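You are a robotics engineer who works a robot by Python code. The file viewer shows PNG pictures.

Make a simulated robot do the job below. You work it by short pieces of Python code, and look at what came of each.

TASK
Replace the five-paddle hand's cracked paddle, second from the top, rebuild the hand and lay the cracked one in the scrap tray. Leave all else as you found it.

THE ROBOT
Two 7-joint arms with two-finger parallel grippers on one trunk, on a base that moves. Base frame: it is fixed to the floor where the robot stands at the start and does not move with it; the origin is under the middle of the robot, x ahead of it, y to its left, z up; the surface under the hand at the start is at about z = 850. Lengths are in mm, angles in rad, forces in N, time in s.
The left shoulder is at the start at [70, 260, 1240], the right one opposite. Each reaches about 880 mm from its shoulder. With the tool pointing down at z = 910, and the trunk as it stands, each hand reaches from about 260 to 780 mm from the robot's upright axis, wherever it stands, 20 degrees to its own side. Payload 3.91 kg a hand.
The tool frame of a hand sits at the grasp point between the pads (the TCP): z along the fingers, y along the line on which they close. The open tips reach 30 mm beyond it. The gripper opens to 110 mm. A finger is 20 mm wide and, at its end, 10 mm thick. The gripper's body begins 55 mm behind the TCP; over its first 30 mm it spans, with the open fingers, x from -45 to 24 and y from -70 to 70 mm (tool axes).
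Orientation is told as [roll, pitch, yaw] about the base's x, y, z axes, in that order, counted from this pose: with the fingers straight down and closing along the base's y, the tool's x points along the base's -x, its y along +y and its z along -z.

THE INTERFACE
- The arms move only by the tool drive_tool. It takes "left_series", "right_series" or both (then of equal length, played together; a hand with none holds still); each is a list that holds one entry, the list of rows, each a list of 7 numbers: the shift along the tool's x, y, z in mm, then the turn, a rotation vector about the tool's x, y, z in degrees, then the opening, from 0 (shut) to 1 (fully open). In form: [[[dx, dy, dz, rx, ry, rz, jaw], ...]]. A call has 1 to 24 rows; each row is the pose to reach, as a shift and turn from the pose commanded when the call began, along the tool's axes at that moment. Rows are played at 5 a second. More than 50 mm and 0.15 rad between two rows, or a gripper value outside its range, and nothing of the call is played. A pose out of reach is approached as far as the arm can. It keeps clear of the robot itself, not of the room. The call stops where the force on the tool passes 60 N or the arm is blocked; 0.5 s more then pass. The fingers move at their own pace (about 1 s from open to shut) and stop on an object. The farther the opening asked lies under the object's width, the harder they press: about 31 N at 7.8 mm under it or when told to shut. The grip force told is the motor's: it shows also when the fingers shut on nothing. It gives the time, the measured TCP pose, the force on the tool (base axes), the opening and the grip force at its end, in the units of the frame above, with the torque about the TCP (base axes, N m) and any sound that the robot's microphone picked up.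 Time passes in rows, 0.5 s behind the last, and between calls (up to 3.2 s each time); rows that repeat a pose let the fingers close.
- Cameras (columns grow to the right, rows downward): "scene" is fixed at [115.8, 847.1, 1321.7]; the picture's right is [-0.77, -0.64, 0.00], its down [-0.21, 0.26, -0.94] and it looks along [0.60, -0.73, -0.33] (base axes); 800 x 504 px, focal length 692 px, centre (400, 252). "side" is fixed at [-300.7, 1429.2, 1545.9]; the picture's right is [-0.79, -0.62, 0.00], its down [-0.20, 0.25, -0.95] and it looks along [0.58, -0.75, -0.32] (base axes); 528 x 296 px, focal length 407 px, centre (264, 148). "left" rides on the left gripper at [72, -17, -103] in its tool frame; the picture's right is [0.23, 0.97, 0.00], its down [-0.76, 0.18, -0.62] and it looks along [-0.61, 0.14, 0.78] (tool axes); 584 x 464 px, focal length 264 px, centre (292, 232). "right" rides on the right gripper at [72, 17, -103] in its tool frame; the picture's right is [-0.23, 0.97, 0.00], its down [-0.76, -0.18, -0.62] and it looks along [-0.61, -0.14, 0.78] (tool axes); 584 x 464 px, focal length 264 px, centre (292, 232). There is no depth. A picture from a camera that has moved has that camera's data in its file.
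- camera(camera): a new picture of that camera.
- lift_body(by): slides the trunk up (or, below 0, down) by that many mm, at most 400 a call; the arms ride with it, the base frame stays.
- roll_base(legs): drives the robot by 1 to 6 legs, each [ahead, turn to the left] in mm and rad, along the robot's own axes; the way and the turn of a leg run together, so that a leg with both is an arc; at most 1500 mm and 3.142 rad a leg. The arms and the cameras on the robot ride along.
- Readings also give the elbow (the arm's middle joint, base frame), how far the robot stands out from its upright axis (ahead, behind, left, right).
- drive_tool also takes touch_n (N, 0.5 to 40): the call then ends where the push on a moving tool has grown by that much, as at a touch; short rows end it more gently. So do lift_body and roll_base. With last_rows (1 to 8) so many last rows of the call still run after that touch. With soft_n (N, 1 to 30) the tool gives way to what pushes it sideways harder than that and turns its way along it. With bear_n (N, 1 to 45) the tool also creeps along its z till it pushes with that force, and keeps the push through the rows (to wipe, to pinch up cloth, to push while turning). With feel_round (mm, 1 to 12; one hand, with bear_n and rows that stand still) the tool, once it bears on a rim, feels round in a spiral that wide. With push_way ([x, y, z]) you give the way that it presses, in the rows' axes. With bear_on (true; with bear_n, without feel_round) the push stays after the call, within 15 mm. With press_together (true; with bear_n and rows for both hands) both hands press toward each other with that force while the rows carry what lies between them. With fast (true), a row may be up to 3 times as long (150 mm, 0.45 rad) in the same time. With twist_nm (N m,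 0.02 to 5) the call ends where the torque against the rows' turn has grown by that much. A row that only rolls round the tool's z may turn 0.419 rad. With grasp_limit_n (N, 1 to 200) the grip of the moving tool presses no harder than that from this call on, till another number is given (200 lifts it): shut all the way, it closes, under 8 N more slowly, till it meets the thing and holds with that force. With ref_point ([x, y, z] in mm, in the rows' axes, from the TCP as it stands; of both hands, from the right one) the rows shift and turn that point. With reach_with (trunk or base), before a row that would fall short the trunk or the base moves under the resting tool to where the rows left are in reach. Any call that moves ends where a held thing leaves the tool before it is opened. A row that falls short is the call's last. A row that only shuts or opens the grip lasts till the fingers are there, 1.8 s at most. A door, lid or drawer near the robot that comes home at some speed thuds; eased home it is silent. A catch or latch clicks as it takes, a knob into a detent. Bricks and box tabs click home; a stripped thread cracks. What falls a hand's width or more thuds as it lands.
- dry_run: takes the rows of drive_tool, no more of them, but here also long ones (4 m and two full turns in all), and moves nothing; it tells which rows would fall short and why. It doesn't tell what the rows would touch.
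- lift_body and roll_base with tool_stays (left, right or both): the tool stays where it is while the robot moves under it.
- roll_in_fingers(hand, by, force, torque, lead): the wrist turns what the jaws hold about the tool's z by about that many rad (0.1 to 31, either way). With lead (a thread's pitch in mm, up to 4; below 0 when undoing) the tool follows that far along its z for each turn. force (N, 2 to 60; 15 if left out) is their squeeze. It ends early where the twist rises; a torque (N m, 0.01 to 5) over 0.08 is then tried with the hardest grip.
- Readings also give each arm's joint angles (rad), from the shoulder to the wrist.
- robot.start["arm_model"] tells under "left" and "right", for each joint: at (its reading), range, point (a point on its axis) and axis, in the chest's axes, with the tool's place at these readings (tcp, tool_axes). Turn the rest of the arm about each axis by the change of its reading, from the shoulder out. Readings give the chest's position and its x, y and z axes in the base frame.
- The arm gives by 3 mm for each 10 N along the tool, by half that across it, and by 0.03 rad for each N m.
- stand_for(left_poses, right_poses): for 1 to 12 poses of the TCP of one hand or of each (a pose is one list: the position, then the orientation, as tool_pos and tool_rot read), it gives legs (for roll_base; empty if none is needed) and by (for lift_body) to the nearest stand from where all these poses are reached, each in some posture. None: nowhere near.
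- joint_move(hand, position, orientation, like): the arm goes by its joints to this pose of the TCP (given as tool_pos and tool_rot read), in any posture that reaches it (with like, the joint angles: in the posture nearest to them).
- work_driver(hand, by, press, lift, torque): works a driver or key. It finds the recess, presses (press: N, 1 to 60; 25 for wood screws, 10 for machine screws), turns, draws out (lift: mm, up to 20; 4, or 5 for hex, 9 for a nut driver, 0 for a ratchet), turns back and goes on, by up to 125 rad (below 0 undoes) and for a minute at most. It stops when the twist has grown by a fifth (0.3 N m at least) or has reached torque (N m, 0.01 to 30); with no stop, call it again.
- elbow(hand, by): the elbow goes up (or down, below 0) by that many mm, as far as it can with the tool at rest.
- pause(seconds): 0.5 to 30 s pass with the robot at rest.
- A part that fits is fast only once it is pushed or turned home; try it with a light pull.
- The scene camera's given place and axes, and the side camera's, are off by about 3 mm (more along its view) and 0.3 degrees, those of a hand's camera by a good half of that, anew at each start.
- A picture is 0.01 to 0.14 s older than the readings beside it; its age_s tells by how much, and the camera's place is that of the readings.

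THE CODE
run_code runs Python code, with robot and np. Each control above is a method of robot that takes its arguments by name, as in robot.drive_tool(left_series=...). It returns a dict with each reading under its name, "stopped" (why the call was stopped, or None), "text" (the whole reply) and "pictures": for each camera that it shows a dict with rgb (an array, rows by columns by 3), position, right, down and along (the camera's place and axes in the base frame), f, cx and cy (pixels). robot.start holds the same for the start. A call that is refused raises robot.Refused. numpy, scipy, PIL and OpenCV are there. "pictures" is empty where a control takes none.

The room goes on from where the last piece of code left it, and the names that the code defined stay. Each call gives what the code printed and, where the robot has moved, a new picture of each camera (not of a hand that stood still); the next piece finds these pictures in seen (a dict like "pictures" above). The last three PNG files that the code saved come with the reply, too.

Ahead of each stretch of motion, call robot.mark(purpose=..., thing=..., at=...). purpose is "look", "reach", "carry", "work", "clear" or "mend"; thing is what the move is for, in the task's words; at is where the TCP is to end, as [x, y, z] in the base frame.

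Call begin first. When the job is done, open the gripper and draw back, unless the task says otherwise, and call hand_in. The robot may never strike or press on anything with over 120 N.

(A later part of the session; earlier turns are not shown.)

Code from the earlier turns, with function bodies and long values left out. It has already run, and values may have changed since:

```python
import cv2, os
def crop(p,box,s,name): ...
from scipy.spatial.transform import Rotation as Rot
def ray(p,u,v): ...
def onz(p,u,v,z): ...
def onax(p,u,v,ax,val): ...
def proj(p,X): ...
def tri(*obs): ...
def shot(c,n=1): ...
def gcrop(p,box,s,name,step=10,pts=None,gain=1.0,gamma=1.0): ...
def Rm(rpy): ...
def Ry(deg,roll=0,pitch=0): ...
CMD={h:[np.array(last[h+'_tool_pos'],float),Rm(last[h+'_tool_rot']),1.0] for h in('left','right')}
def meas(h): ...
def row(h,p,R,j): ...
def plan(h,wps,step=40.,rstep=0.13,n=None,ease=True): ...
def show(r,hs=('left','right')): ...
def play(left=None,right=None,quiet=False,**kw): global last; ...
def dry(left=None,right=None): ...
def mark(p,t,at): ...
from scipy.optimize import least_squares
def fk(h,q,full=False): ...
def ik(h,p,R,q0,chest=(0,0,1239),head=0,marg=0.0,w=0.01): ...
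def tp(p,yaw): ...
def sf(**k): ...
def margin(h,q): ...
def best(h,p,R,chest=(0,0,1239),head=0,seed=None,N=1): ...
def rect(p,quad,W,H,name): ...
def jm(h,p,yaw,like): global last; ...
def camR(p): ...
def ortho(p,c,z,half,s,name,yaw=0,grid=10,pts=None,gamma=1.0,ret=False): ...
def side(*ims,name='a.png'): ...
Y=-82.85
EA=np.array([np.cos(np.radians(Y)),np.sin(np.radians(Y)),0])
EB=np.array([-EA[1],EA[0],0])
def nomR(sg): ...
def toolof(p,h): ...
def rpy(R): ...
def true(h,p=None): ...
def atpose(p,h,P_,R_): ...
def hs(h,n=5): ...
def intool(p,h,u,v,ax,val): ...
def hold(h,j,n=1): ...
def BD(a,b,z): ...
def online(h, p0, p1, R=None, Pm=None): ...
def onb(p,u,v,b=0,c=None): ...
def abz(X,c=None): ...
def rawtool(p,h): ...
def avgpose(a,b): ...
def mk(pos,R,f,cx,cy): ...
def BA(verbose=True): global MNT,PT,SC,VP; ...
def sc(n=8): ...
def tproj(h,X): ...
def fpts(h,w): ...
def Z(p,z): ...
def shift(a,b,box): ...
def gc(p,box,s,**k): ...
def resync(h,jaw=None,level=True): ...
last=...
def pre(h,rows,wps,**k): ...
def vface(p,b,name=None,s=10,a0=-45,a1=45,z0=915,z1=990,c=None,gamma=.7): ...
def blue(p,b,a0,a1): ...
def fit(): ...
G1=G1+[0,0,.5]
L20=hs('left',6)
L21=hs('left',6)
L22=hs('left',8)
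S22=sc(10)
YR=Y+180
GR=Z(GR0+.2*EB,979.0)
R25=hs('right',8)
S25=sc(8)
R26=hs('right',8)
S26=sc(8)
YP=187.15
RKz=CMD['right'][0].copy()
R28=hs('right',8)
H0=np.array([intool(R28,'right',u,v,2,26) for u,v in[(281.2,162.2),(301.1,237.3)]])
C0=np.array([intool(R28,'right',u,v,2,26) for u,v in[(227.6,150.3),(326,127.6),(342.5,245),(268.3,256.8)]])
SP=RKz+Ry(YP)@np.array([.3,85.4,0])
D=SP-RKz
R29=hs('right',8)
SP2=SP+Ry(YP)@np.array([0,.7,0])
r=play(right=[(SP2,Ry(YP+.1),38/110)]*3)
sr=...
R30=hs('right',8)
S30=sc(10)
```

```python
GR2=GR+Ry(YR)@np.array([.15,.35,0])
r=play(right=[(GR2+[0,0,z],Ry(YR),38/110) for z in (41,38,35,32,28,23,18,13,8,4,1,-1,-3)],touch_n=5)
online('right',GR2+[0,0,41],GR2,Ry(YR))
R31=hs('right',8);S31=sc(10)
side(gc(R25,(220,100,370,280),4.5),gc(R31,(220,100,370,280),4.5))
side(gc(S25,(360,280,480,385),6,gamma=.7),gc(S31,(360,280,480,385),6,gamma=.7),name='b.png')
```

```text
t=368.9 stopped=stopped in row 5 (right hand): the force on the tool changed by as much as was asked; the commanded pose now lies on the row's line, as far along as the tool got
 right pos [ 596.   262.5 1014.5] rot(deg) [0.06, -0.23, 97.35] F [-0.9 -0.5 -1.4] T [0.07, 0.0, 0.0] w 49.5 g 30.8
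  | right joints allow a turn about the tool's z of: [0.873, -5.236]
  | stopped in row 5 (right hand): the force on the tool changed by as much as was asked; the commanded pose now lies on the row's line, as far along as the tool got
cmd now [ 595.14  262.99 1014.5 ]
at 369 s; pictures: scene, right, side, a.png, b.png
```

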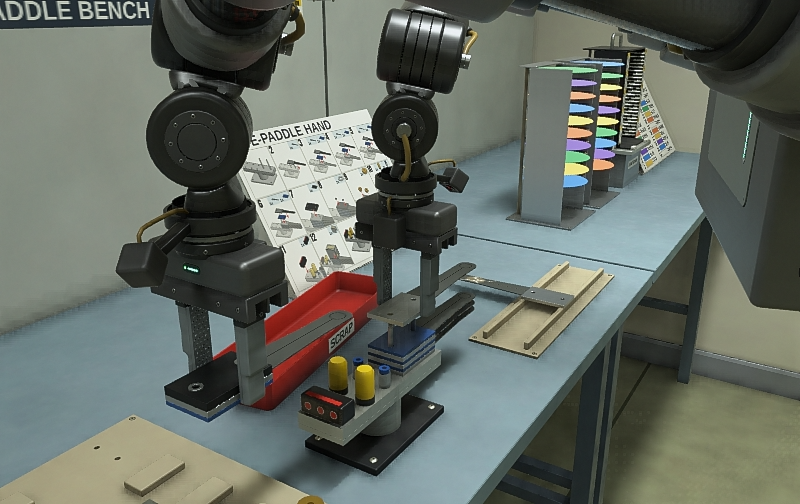

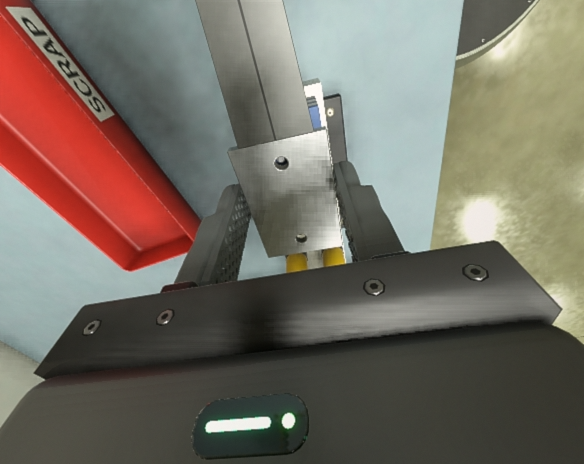

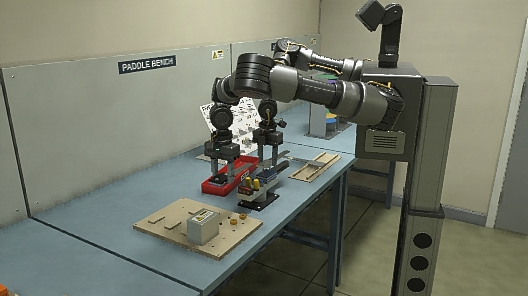

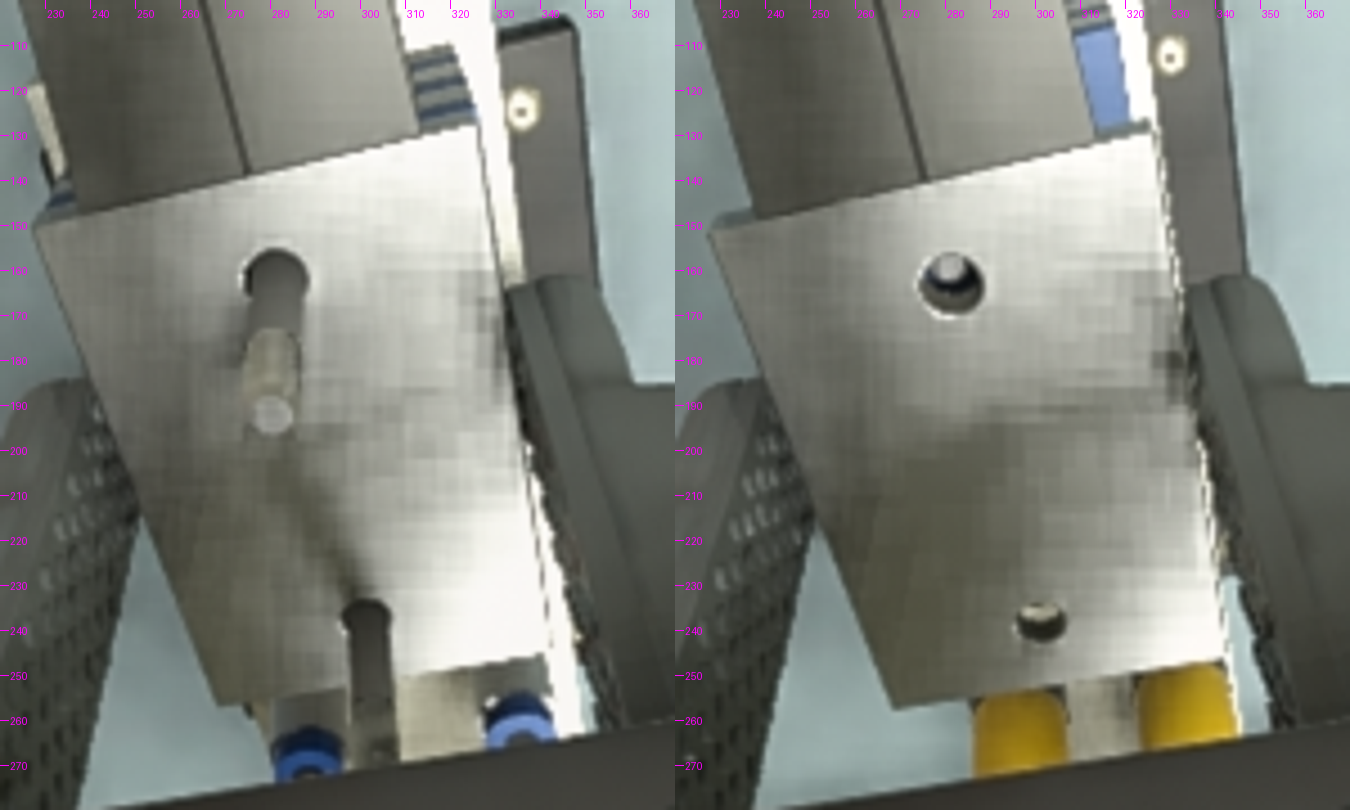

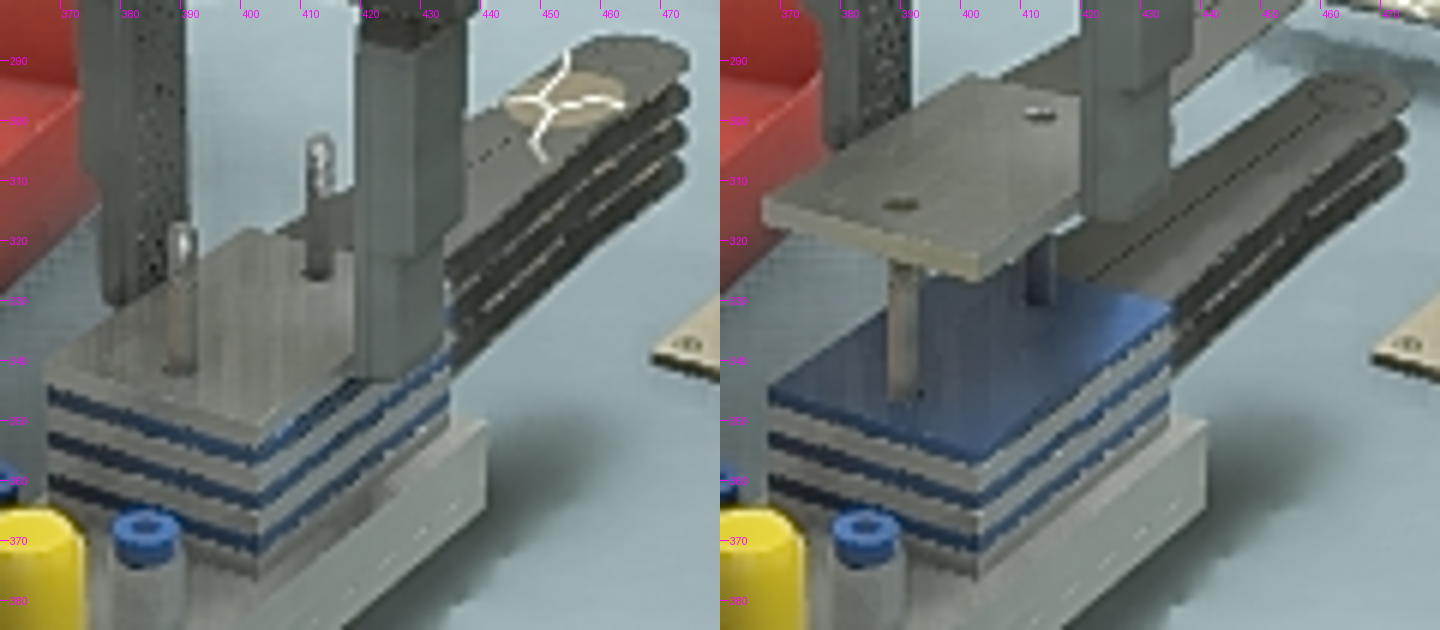

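```python
R31=hs('right',16)
ptsF=tproj('right',[[17.6,0.1,z] for z in (26,30.5,31.3)]);ptsR=tproj('right',[[-32.9,-.1,z] for z in (26,30.5,31.3)]);print(ptsF,ptsR)
side(gc(R31,(268,150,295,177),26,gamma=.7,step=5,pts=ptsF),gc(R31,(288,224,315,251),26,gamma=.7,step=5,pts=ptsR))
side(gc(R25,(268,150,295,177),26,gamma=.7,step=5),gc(R25,(288,224,315,251),26,gamma=.7,step=5),name='b.png')
side(gc(R26,(295,70,350,135),12,step=5),gc(R31,(295,70,350,135),12,step=5),name='c.png')
print(last['text'])
```

```text
[[281.42 163.13]
 [281.67 159.51]
 [281.71 158.89]] [[301.26 237.94]
 [301.05 233.41]
 [301.01 232.63]]
t: 368.9
left_tool_pos: [560.8, 545.8, 1044.5]
left_tool_rot: [0.001, -0.003, -1.447]
left_wrist_force: [0.7, 0.1, -3.2]
left_ft_torque: [-0.01, -0.01, -0.01]
left_grip_width: 49.8
left_grasp_force: 30.8
left_joint angles: [1.929, 0.538, -2.107, 1.723, -1.18, 0.25, 0.846]
left_elbow: [350.7, 634.2, 1387.7]
right_tool_pos: [596.0, 262.5, 1014.5]
right_tool_rot: [0.001, -0.004, 1.699]
right_wrist_force: [-0.9, -0.5, -1.4]
right_ft_torque: [0.07, 0.0, 0.0]
right_grip_width: 49.5
right_grasp_force: 30.8
right_joint angles: [1.862, -0.021, -2.005, 1.773, -1.08, 0.201, 2.079]
right_elbow: [663.9, 58.0, 1381.3]
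right joints allow a turn about the tool's z of: [0.873, -5.236]
trunk travel left (down, up): [-795.0, 145.0]
robot x, y, heading: [169.3, 79.7, 0.424]
stands out: [607.0, 284.0, 511.0, 325.0]
chest position: [173.9, 79.4, 1284.7]
chest axes: [[0.9093, 0.4161, -0.0005], [-0.4161, 0.9093, -0.0003], [0.0003, 0.0005, 1.0]]
stopped in row 5 (right hand): the force on the tool changed by as much as was asked; the commanded pose now lies on the row's line, as far along as the tool got
at 369 s; pictures: a.png, b.png, c.png
```

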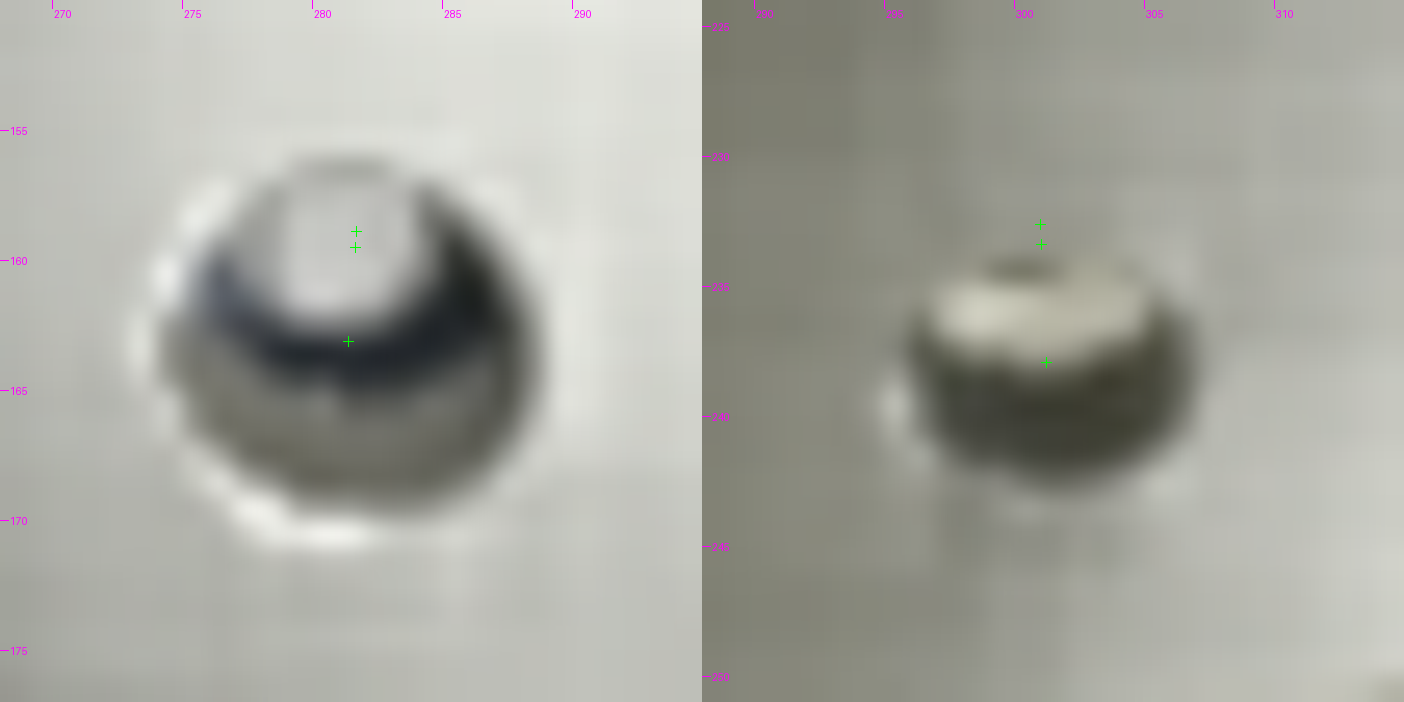

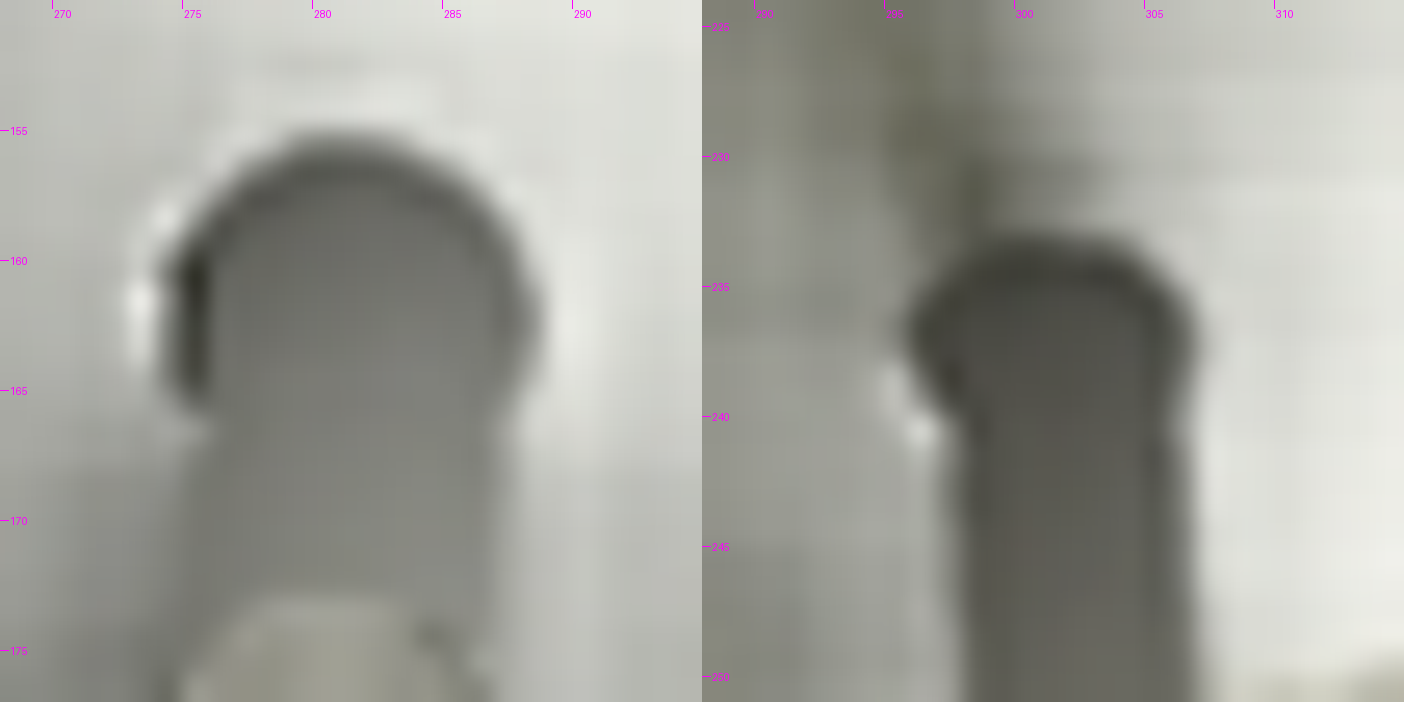

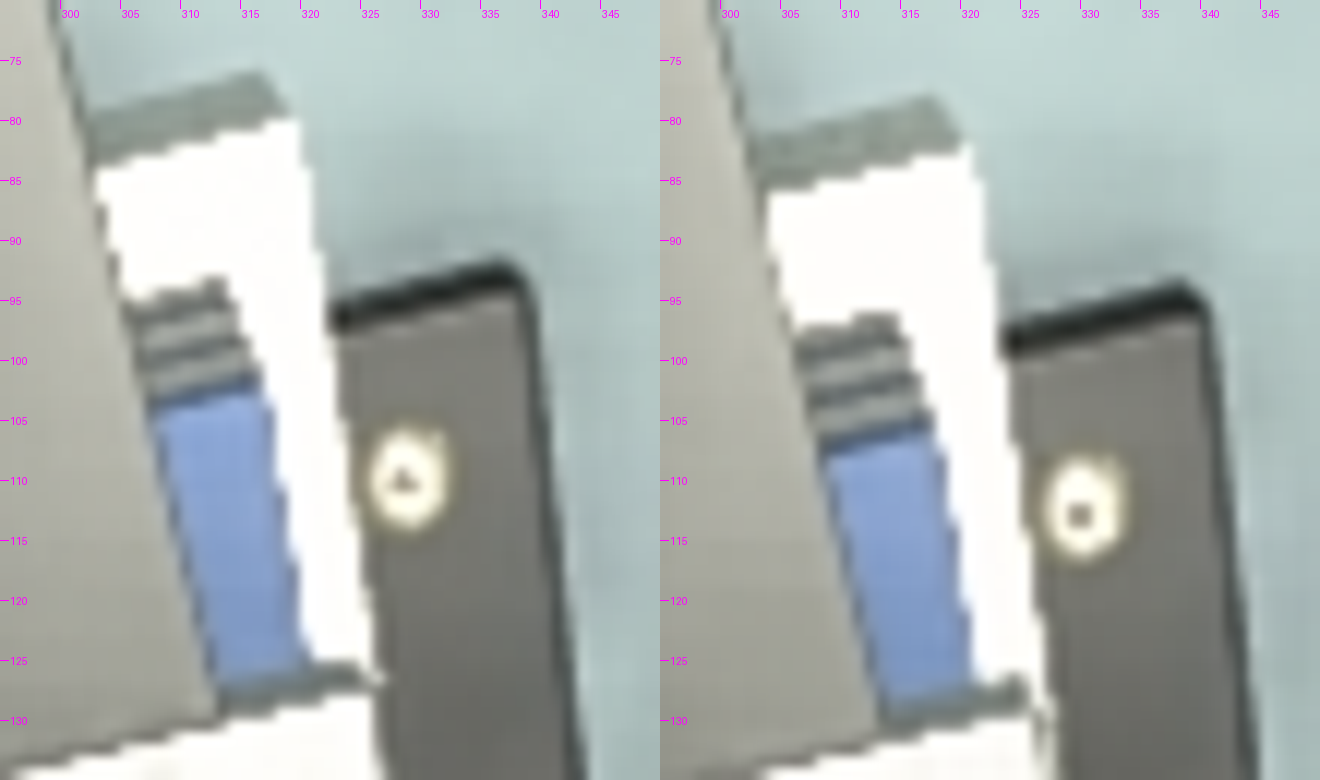

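```python
GR3=GR2+Ry(YR)@np.array([.2,-.55,0]);z0=CMD['right'][0][2]-GR3[2]
r=play(right=[(GR3+[0,0,z],Ry(YR),38/110) for z in (z0,z0-1.5,z0-3.5,29,24,19,14,9,5,2,0,-2,-4)],touch_n=8)
online('right',GR3+[0,0,41],GR3,Ry(YR))
R32=hs('right',8);S32=sc(10)
side(gc(R25,(220,100,370,280),4.5),gc(R32,(220,100,370,280),4.5))
side(gc(S25,(360,280,480,385),6,gamma=.7),gc(S32,(360,280,480,385),6,gamma=.7),name='b.png')
```

```text
t=372.3 stopped=stopped in row 13 (right hand): the force on the tool changed by as much as was asked; the commanded pose now lies on the row's line, as far along as the tool got
 right pos [595.7 262.2 978. ] rot(deg) [0.11, -0.11, 97.35] F [-0.5 -1.  -2.3] T [-0.01, 0.02, 0.03] w 49.5 g 31.2
  | right joints allow a turn about the tool's z of: [1.047, -5.236]
  | stopped in row 13 (right hand): the force on the tool changed by as much as was asked; the commanded pose now lies on the row's line, as far along as the tool got
cmd now [595.71 262.86 978.  ]
at 372 s; pictures: scene, right, side, a.png, b.png
```

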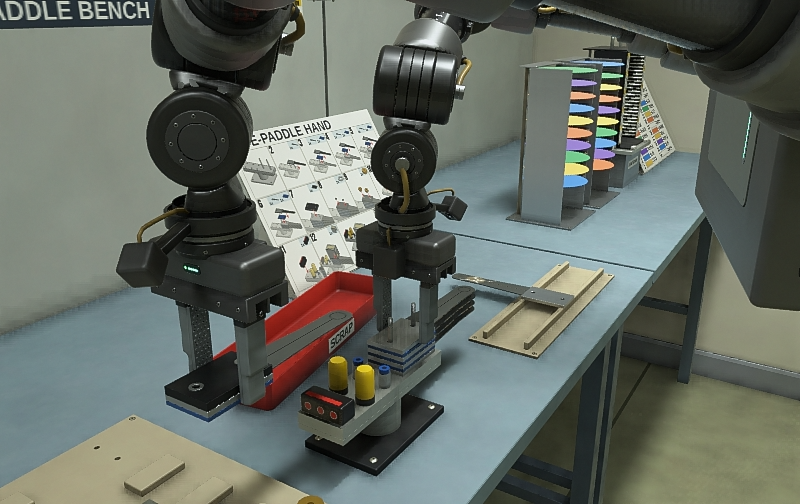

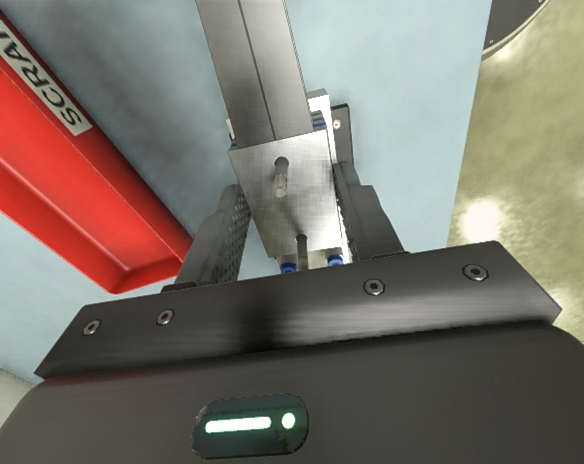

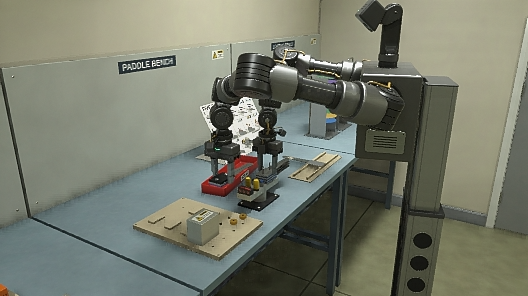

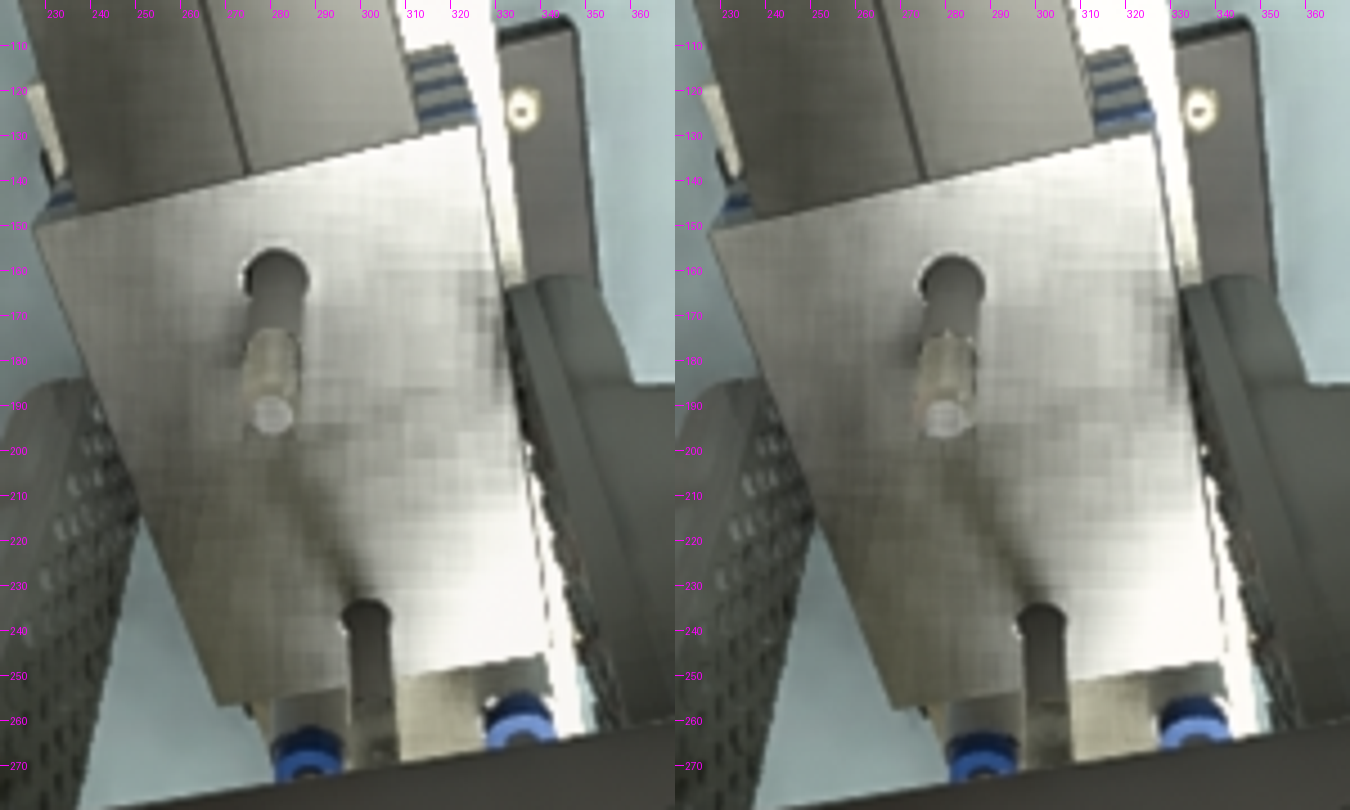

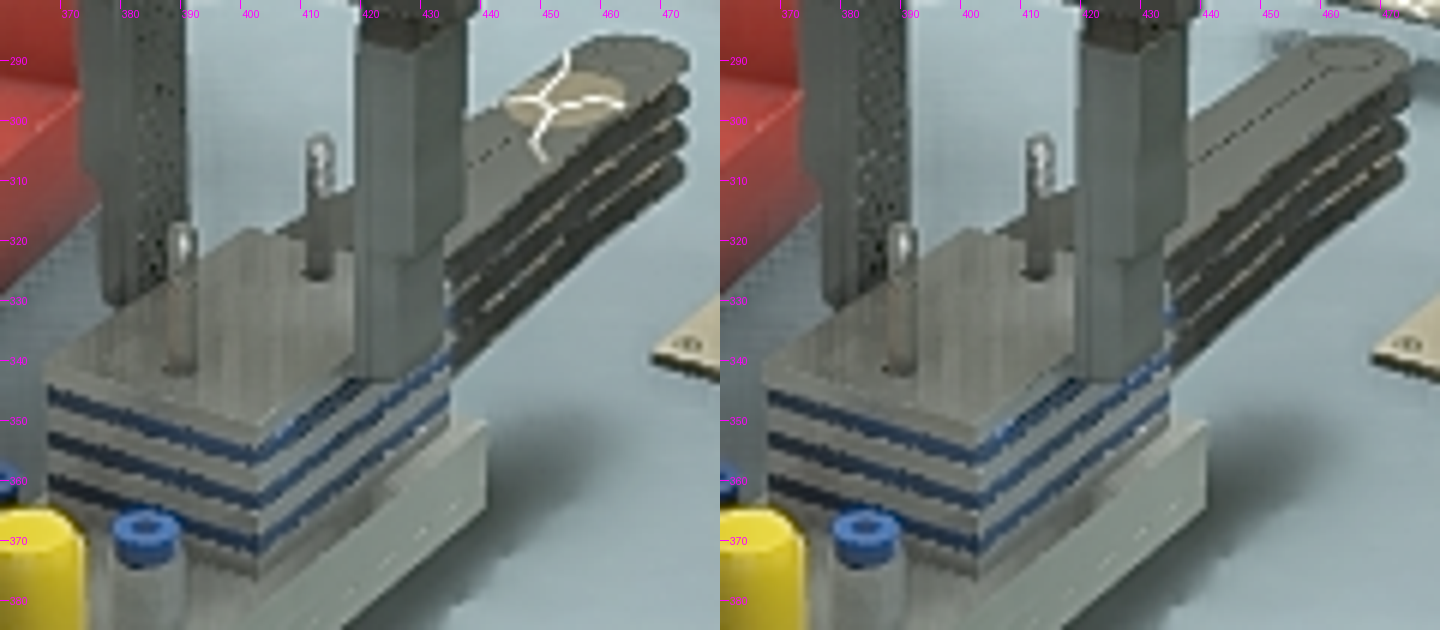

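```python
p0=CMD['right'][0].copy()
mark('clear','spare paddle',p0+[0,0,45])
play(right=hold('right',60,1),quiet=True)
RW=RKz+[0,0,60]
sr=pre('right',[(p0+[0,0,z],Ry(YR),60/110) for z in (10,32)],[(p0+[0,0,62]+25*EA,Ry(YR+4),None),([612,50,1040],Ry(YR+48),None),(RW,Ry(YP),None)],step=42,rstep=.14)
sl=plan('left',[(G1-110*EA+[0,0,60],None,None),(G1+[0,0,50]-12*EA,None,None),(G1+[0,0,35],None,None)],step=25)
sl=hold('left',38,4)+sl;print(len(sl),len(sr))
n=max(len(sl),len(sr));A_=np.array([q[0] for q in sl+[sl[-1]]*(n-len(sl))]);B_=np.array([q[0] for q in sr+[sr[-1]]*(n-len(sr))]);print(np.linalg.norm(A_-B_,axis=1).round(0))
mark('carry','clamp plate, top paddle and spacer',G1)
play(left=sl,right=sr)
L33=hs('left',10);S33=sc(10)
side(gc(L22,(230,0,400,270),4,gamma=.8),gc(L33,(230,0,400,270),4,gamma=.8))
side(gc(S22,(360,270,450,365),8,gamma=.7),gc(S33,(360,270,450,365),8,gamma=.7),name='b.png')
```

```text
17 15
[290. 286. 299. 328. 347. 357. 367. 378. 387. 394. 402. 410. 417. 418. 408. 393. 385.]
t=377.1 stopped=None
 left pos [ 594.4  263.  1020.7] rot(deg) [0.06, -0.17, -82.91] F [-0.5 -0.7 -2.6] T [0.04, -0.03, 0.01] w 49.8 g 30.7
 right pos [ 610.3 -120.3  958.7] rot(deg) [0.0, -0.17, -172.8] F [ 0.7  1.6 -1. ] T [-0.01, -0.03, -0.02] w 59.4 g 0.1
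  | left joints allow a turn about the tool's z of: [4.712, -1.571]
  | right joints allow a turn about the tool's z of: [2.967, -2.967]
at 377 s; pictures: scene, right, left, side, a.png, b.png
```

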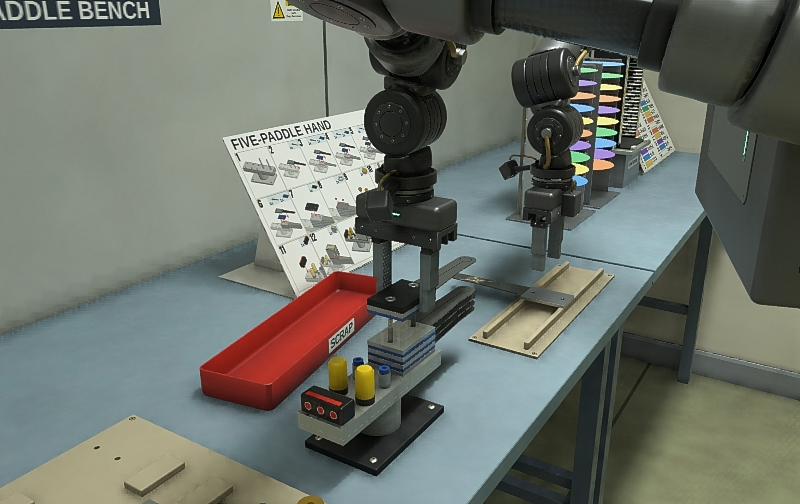

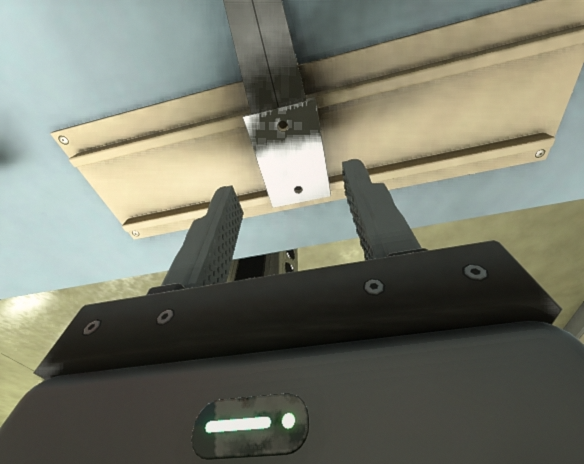

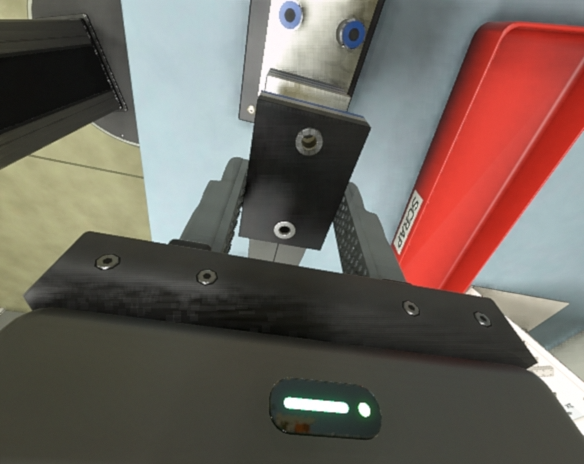

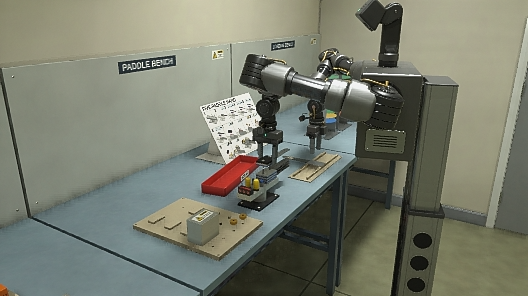

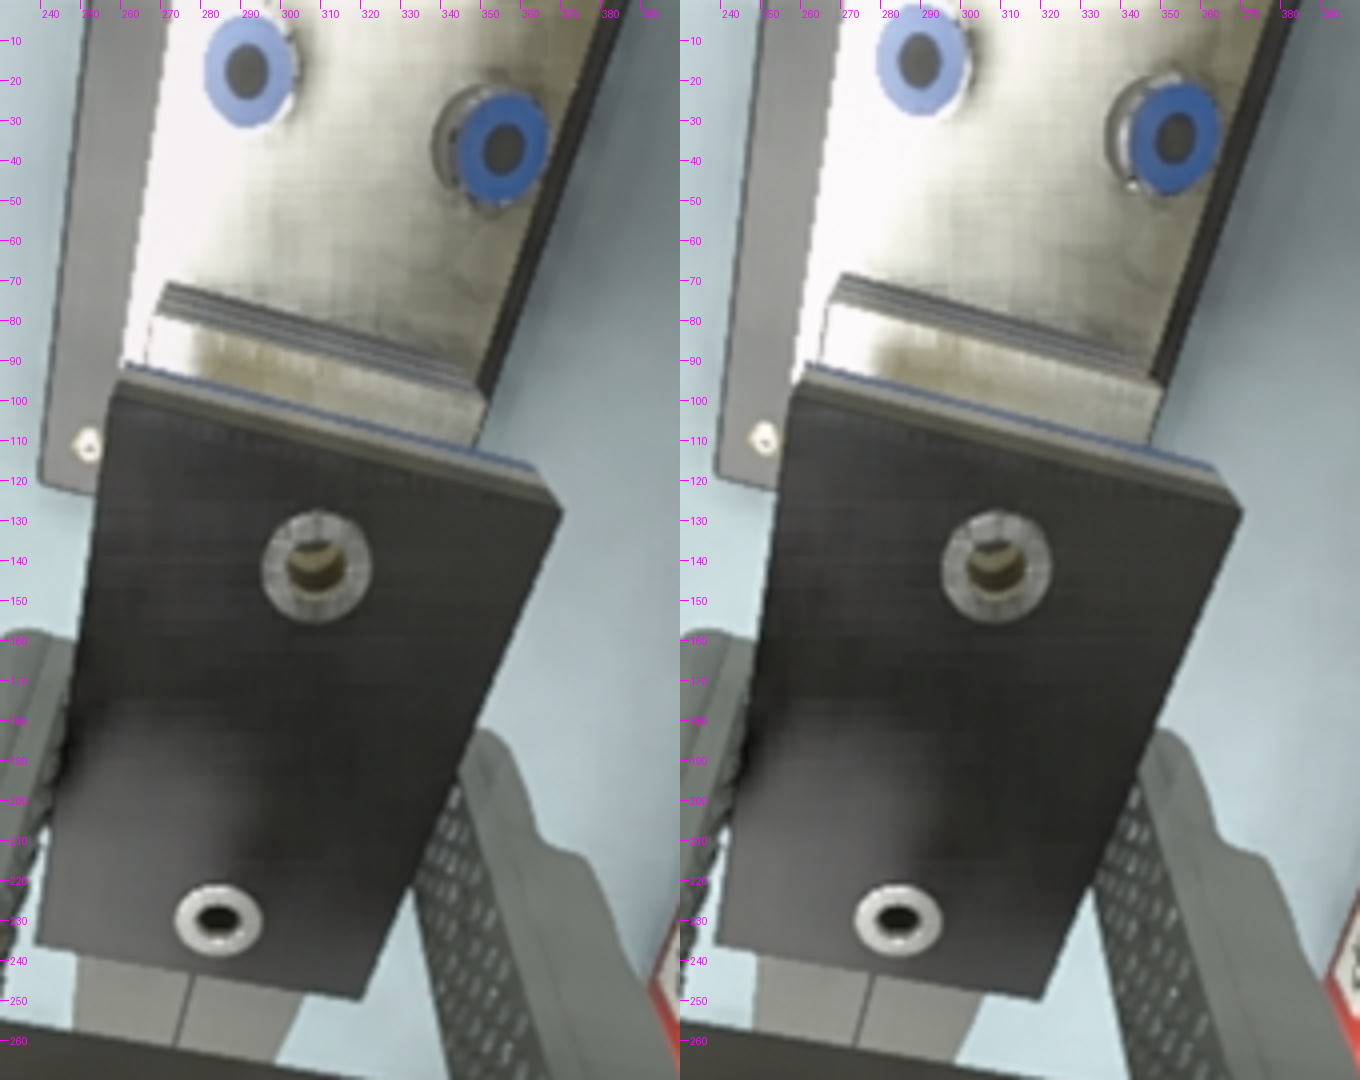

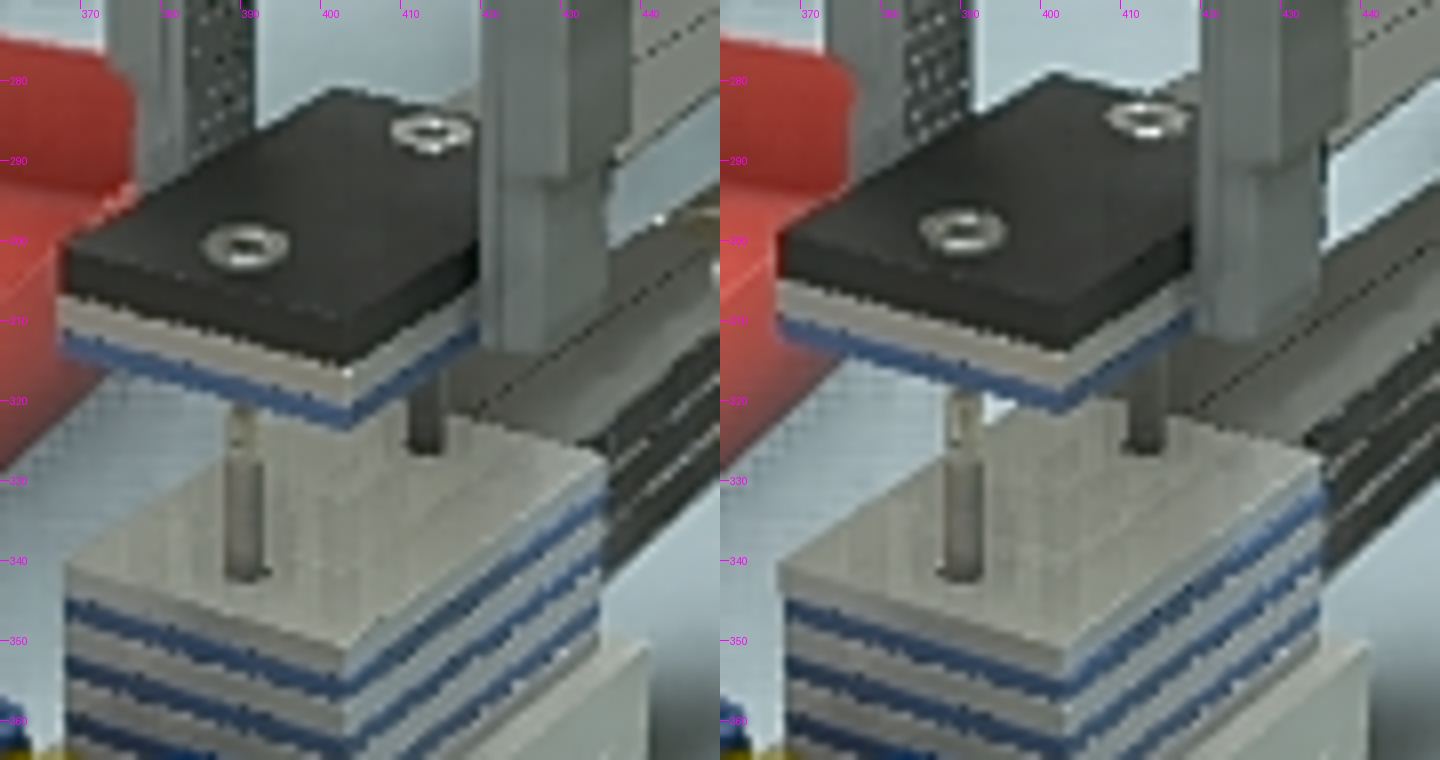

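```python
def gray(a): return cv2.cvtColor(a,cv2.COLOR_RGB2GRAY).astype(np.float32)
def track(pa,pb,X,half=8,s=6,ch=None):
    """where the flat patch round X, as pa sees it, lies in picture pb (pixel)"""
    f=(lambda a:gray(a)) if ch is None else ch
    A=f(ortho(pa,X,X[2],half,s,None,Y,ret=True));B=f(ortho(pb,X,X[2],half+4,s,None,Y,ret=True))
    m=cv2.matchTemplate(B,A,cv2.TM_CCOEFF_NORMED);_,cc,_,(x,y)=cv2.minMaxLoc(m)
    sub=lambda a,b,c:0.5*(a-c)/(a-2*b+c)
    dx=x+(sub(*m[y,x-1:x+2]) if 0<x<m.shape[1]-1 else 0)-4*s;dy=y+(sub(*m[y-1:y+2,x]) if 0<y<m.shape[0]-1 else 0)-4*s
    Xb=np.array(X)-dy/s*EA-dx/s*EB
    return proj(pb,Xb),(-dy/s,-dx/s),cc
red=lambda a:a[...,0].astype(np.float32)
bmr=lambda a:a[...,2].astype(np.float32)-a[...,0]
tray1=onz(L21,513,28,885);tray2=onz(L21,409,283,885)
FE=[(PT['bN'],5,red),(PT['bF'],5,red),(PT['sNR'],4,None),(tray1,14,bmr),(onz(L21,236,127,858),5,None),(onz(L21,103,100,100),0,None)][:5]
def relpose(pa,pb,FE,rs=.15,verbose=True):
    obs=[]
    for X,h,ch in FE:
        uv,d,cc=track(pa,pb,X,h,ch=ch);obs.append((X,uv))
        if verbose:print('   ',np.round(d,2),round(cc,3))
    P_,R_=pb['tool'];h=pb['hand']
    def f(x):
        cam=atpose(pb,h,P_+x[:3],Rot.from_rotvec(np.radians(x[3:])).as_matrix()@R_)
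        return np.r_[np.concatenate([(proj(cam,X)-uv)/.25 for X,uv in obs]),x[3:]/rs,x[:3]/2]
    s=least_squares(f,np.zeros(6));x=s.x;print('offset a,b,z',np.round([x[:3]@EA,x[:3]@EB,x[2]],2),'rot',x[3:],'rms',np.sqrt(np.mean(s.fun[:-6]**2)).round(2));return x
for nm,p in(('L20',L20),('L22',L22),('L33',L33)):
    print(nm);relpose(L21,p,FE)
print('L33 vs L22');relpose(L22,L33,FE)
side(gc(L21,(292,125,326,160),12,gamma=.7,step=5),gc(L21,(268,213,302,248),12,gamma=.7,step=5),gc(L33,(292,125,326,160),12,gamma=.7,step=5),gc(L33,(268,213,302,248),12,gamma=.7,step=5))
```

```text
L20
    [0.35 0.08] 0.951
    [-0.27  0.15] 0.903
    [-0.28  0.05] 0.991
    [-0.27 -0.25] 0.999
    [-0.34  0.15] 0.982
offset a,b,z [-0.15 -0.37  0.41] rot [-0.14 -0.13 -0.12] rms 1.52
L22
    [-1.15 -0.16] 0.861
    [0.35 0.84] 0.951
    [0.65 0.58] 0.989
    [-0.16  2.59] 0.997
    [0.66 0.53] 0.994
offset a,b,z [ 0.61  0.68 -2.98] rot [0.14 0.43 0.22] rms 3.24
L33
    [-1.01 -1.16] 0.942
    [-0.78  0.03] 0.926
    [ 0.05 -0.66] 0.99
    [-1.04  1.71] 0.997
    [-0.01 -0.71] 0.992
offset a,b,z [ 0.84  1.24 -3.34] rot [-0.01  0.25  0.08] rms 1.08
L33 vs L22
    [ 0.01 -0.88] 0.896
    [-1.18 -0.67] 0.92
    [-0.59 -1.27] 0.988
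    [-0.86 -0.76] 0.999
    [-0.72 -1.26] 0.995
offset a,b,z [ 0.35  0.47 -0.5 ] rot [-0.13 -0.2  -0.1 ] rms 2.52
at 377 s; pictures: a.png
```

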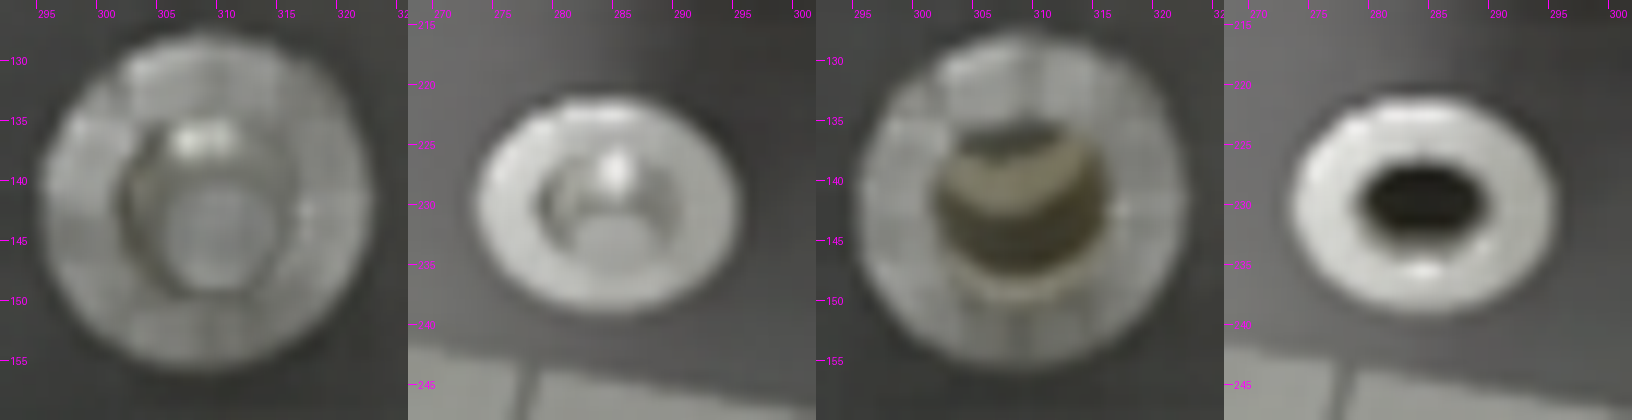

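```python
def blob(p,uv,r=16):
    """centre of the dark bore inside a blue ring"""
    s=6;u0,v0=int(uv[0])-r,max(int(uv[1])-r,0)
    a=cv2.resize(p['rgb'][v0:v0+2*r,u0:u0+2*r].astype(np.float32),None,fx=s,fy=s,interpolation=cv2.INTER_CUBIC)
    ch=a[...,2];cy,cx=int((uv[1]-v0)*s),int((uv[0]-u0)*s)
    lo=ch[cy-6:cy+6,cx-6:cx+6].mean();yy,xx=np.mgrid[:ch.shape[0],:ch.shape[1]];rr=np.hypot(yy-cy,xx-cx)/s
    hi=np.median(ch[(rr>7.5)&(rr<10)]);m=((ch<(lo+hi)/2)&(rr<10.5)).astype(np.uint8)
    n,lab=cv2.connectedComponents(m);m=lab==lab[cy,cx]
    return np.array([u0+(xx[m].mean()+.5)/s,v0+(yy[m].mean()+.5)/s])
G={'L20':(L20,(291.5,17),(368,41)),'L21':(L21,(291.5,15),(365,38.5)),'L22':(L22,(291.7,17.8),(355.7,37.3)),'L33':(L33,(290,15),(353.8,34.6))}
side(*[gc(p,(270,0,390,65),3.2) for p,_,_ in G.values()])
ob={}
for k,(p,a,b) in G.items():
    a=blob(p,blob(p,a));b=blob(p,blob(p,b))
    ob[k]=[a,b]+[track(L22,p,X,h,ch=ch)[0] for X,h,ch in [(PT['sNR'],4,None),(onz(L22,240,120.5,858),5,None),(onz(L22,497,30,885),12,bmr),(onz(L22,404,233,872),10,None)]]
    print(k,np.round(ob[k],2).tolist())
def mini(ob,views,X0,zs,ref):
    ks=list(ob);nX=len(X0)
    def pose(k,d): P_,R_=views[k]['tool'];return P_+d[:3],Rot.from_rotvec(np.radians(d[3:])).as_matrix()@R_
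    def f(x):
        X=x[:3*nX].reshape(-1,3);r=[(X[:2]-X0[:2]).ravel()/.3,(X[2:,2]-X0[2:,2])/8]
        for i,k in enumerate(ks):
            d=x[3*nX+6*i:3*nX+6*i+6];cam=atpose(views[k],'left',*pose(k,d))
            r+=[(proj(cam,X)-np.array(ob[k])).ravel()/np.repeat([.15,.15]+[.3]*(nX-2),2),d[:3]/3,d[3:]/.2]
            if k!=ref: r.append([(d[2]-x[3*nX+6*ks.index(ref)+2]-(zs[k]-zs[ref]))/.3])
        return np.concatenate(r)
    s=least_squares(f,np.r_[X0.ravel(),np.zeros(6*len(ks))],loss='soft_l1')
    out={k:pose(k,s.x[3*nX+6*i:3*nX+6*i+6]) for i,k in enumerate(ks)};print('rms',np.sqrt(np.mean(s.fun**2)))
    return out
X0=np.array([PT['bN'],PT['bF'],PT['sNR'],onz(L22,240,120.5,858),onz(L22,497,30,885),onz(L22,404,233,872)])
TP=mini(ob,{k:v[0] for k,v in G.items()},X0,dict(L20=1.9,L21=2.6,L22=1.0,L33=1.4),'L21')
pins21=np.array([intool(L21,'left',u,v,2,z) for u,v,z in[(310.2,144.8,10.3),(284.6,233.5,10.3)]])
wash=np.array([intool(L21,'left',u,v,2,12.4) for u,v in[(309.1,141.9),(284.4,230)]]);print('pins in L21',pins21,'washers',wash)
PW=TP['L21'][0]+pins21@TP['L21'][1].T;print(PW)
for k,(P_,R_) in TP.items(): print(k,P_,rpy(R_),'pins in tool',((PW-P_)@R_).round(2).tolist())
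```

```text
L20 [[291.08, 14.57], [369.52, 38.46], [244.6, 118.88], [233.68, 130.67], [527.19, 29.67], [413.51, 250.73]]
L21 [[291.16, 15.92], [365.36, 38.47], [245.85, 116.43], [235.09, 128.07], [518.0, 30.07], [410.69, 245.97]]
L22 [[291.9, 18.04], [356.02, 37.42], [250.1, 109.58], [240.0, 120.5], [497.0, 30.0], [404.0, 233.0]]
L33 [[290.06, 15.35], [353.95, 34.76], [249.08, 108.01], [239.08, 118.79], [495.2, 27.92], [402.98, 231.53]]
rms 0.3485709417763827
pins in L21 [[ 31.56   0.49  10.3 ]
 [-19.01   0.16  10.3 ]] washers [[ 31.96  -0.    12.4 ]
 [-18.28  -0.16  12.4 ]]
[[591.55 294.35 982.9 ]
 [597.54 244.13 982.86]]
L20 [595.17 262.67 984.67] [  0.01   0.02 -82.84] pins in tool [[31.88, 0.36, 1.78], [-18.69, 0.04, 1.8]]
L21 [595.   262.96 993.17] [  0.04   0.04 -82.83] pins in tool [[31.56, 0.49, 10.3], [-19.01, 0.16, 10.3]]
L22 [ 594.56  263.46 1016.97] [ -0.01  -0.02 -82.85] pins in tool [[31.03, 0.87, 34.06], [-19.54, 0.56, 34.12]]
L33 [ 595.86  262.77 1018.85] [ -0.05  -0.02 -82.87] pins in tool [[31.88, -0.33, 35.94], [-18.69, -0.62, 35.99]]
at 377 s; pictures: a.png
```

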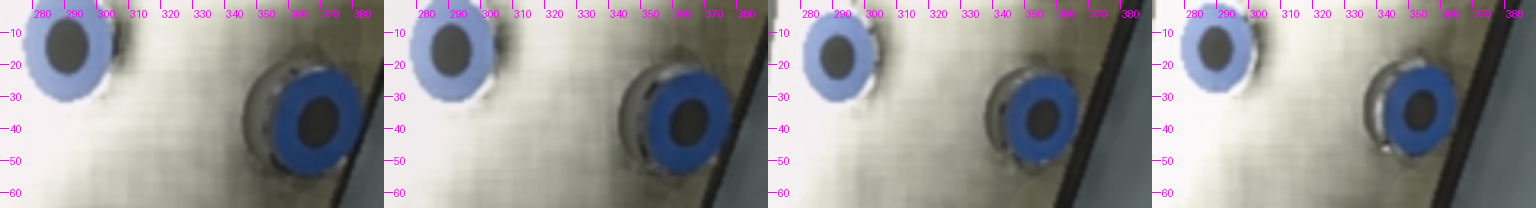

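```python
G2=G1+Ry(Y)@np.array([-.1,-.45,0])
r=play(left=[(G2+[0,0,z],Ry(Y),38/110) for z in (33.5,31.5,29.5,27.5,25,22,19,16,14.5)],touch_n=6)
if r['stopped']: online('left',G2+[0,0,41],G2,Ry(Y))
L34=hs('left',12);S34=sc(10)
side(gc(L34,(292,125,326,160),18,gamma=.7,step=5),gc(L34,(268,213,302,248),18,gamma=.7,step=5))
gcrop(S34,(360,280,450,375),10,'b.png',gamma=.7)
```

```text
t=379.6 stopped=stopped in row 9 (left hand): the force on the tool changed by as much as was asked; the commanded pose now lies on the row's line, as far along as the tool got
 left pos [ 595.4  261.7 1003.2] rot(deg) [0.06, -0.17, -82.91] F [ 0.1 -0.3 -2.7] T [0.03, 0.03, 0.01] w 49.8 g 30.5
  | left joints allow a turn about the tool's z of: [4.712, -1.571]
  | stopped in row 9 (left hand): the force on the tool changed by as much as was asked; the commanded pose now lies on the row's line, as far along as the tool got
cmd now [ 595.99  261.83 1003.2 ]
at 380 s; pictures: scene, left, side, a.png, b.png
```

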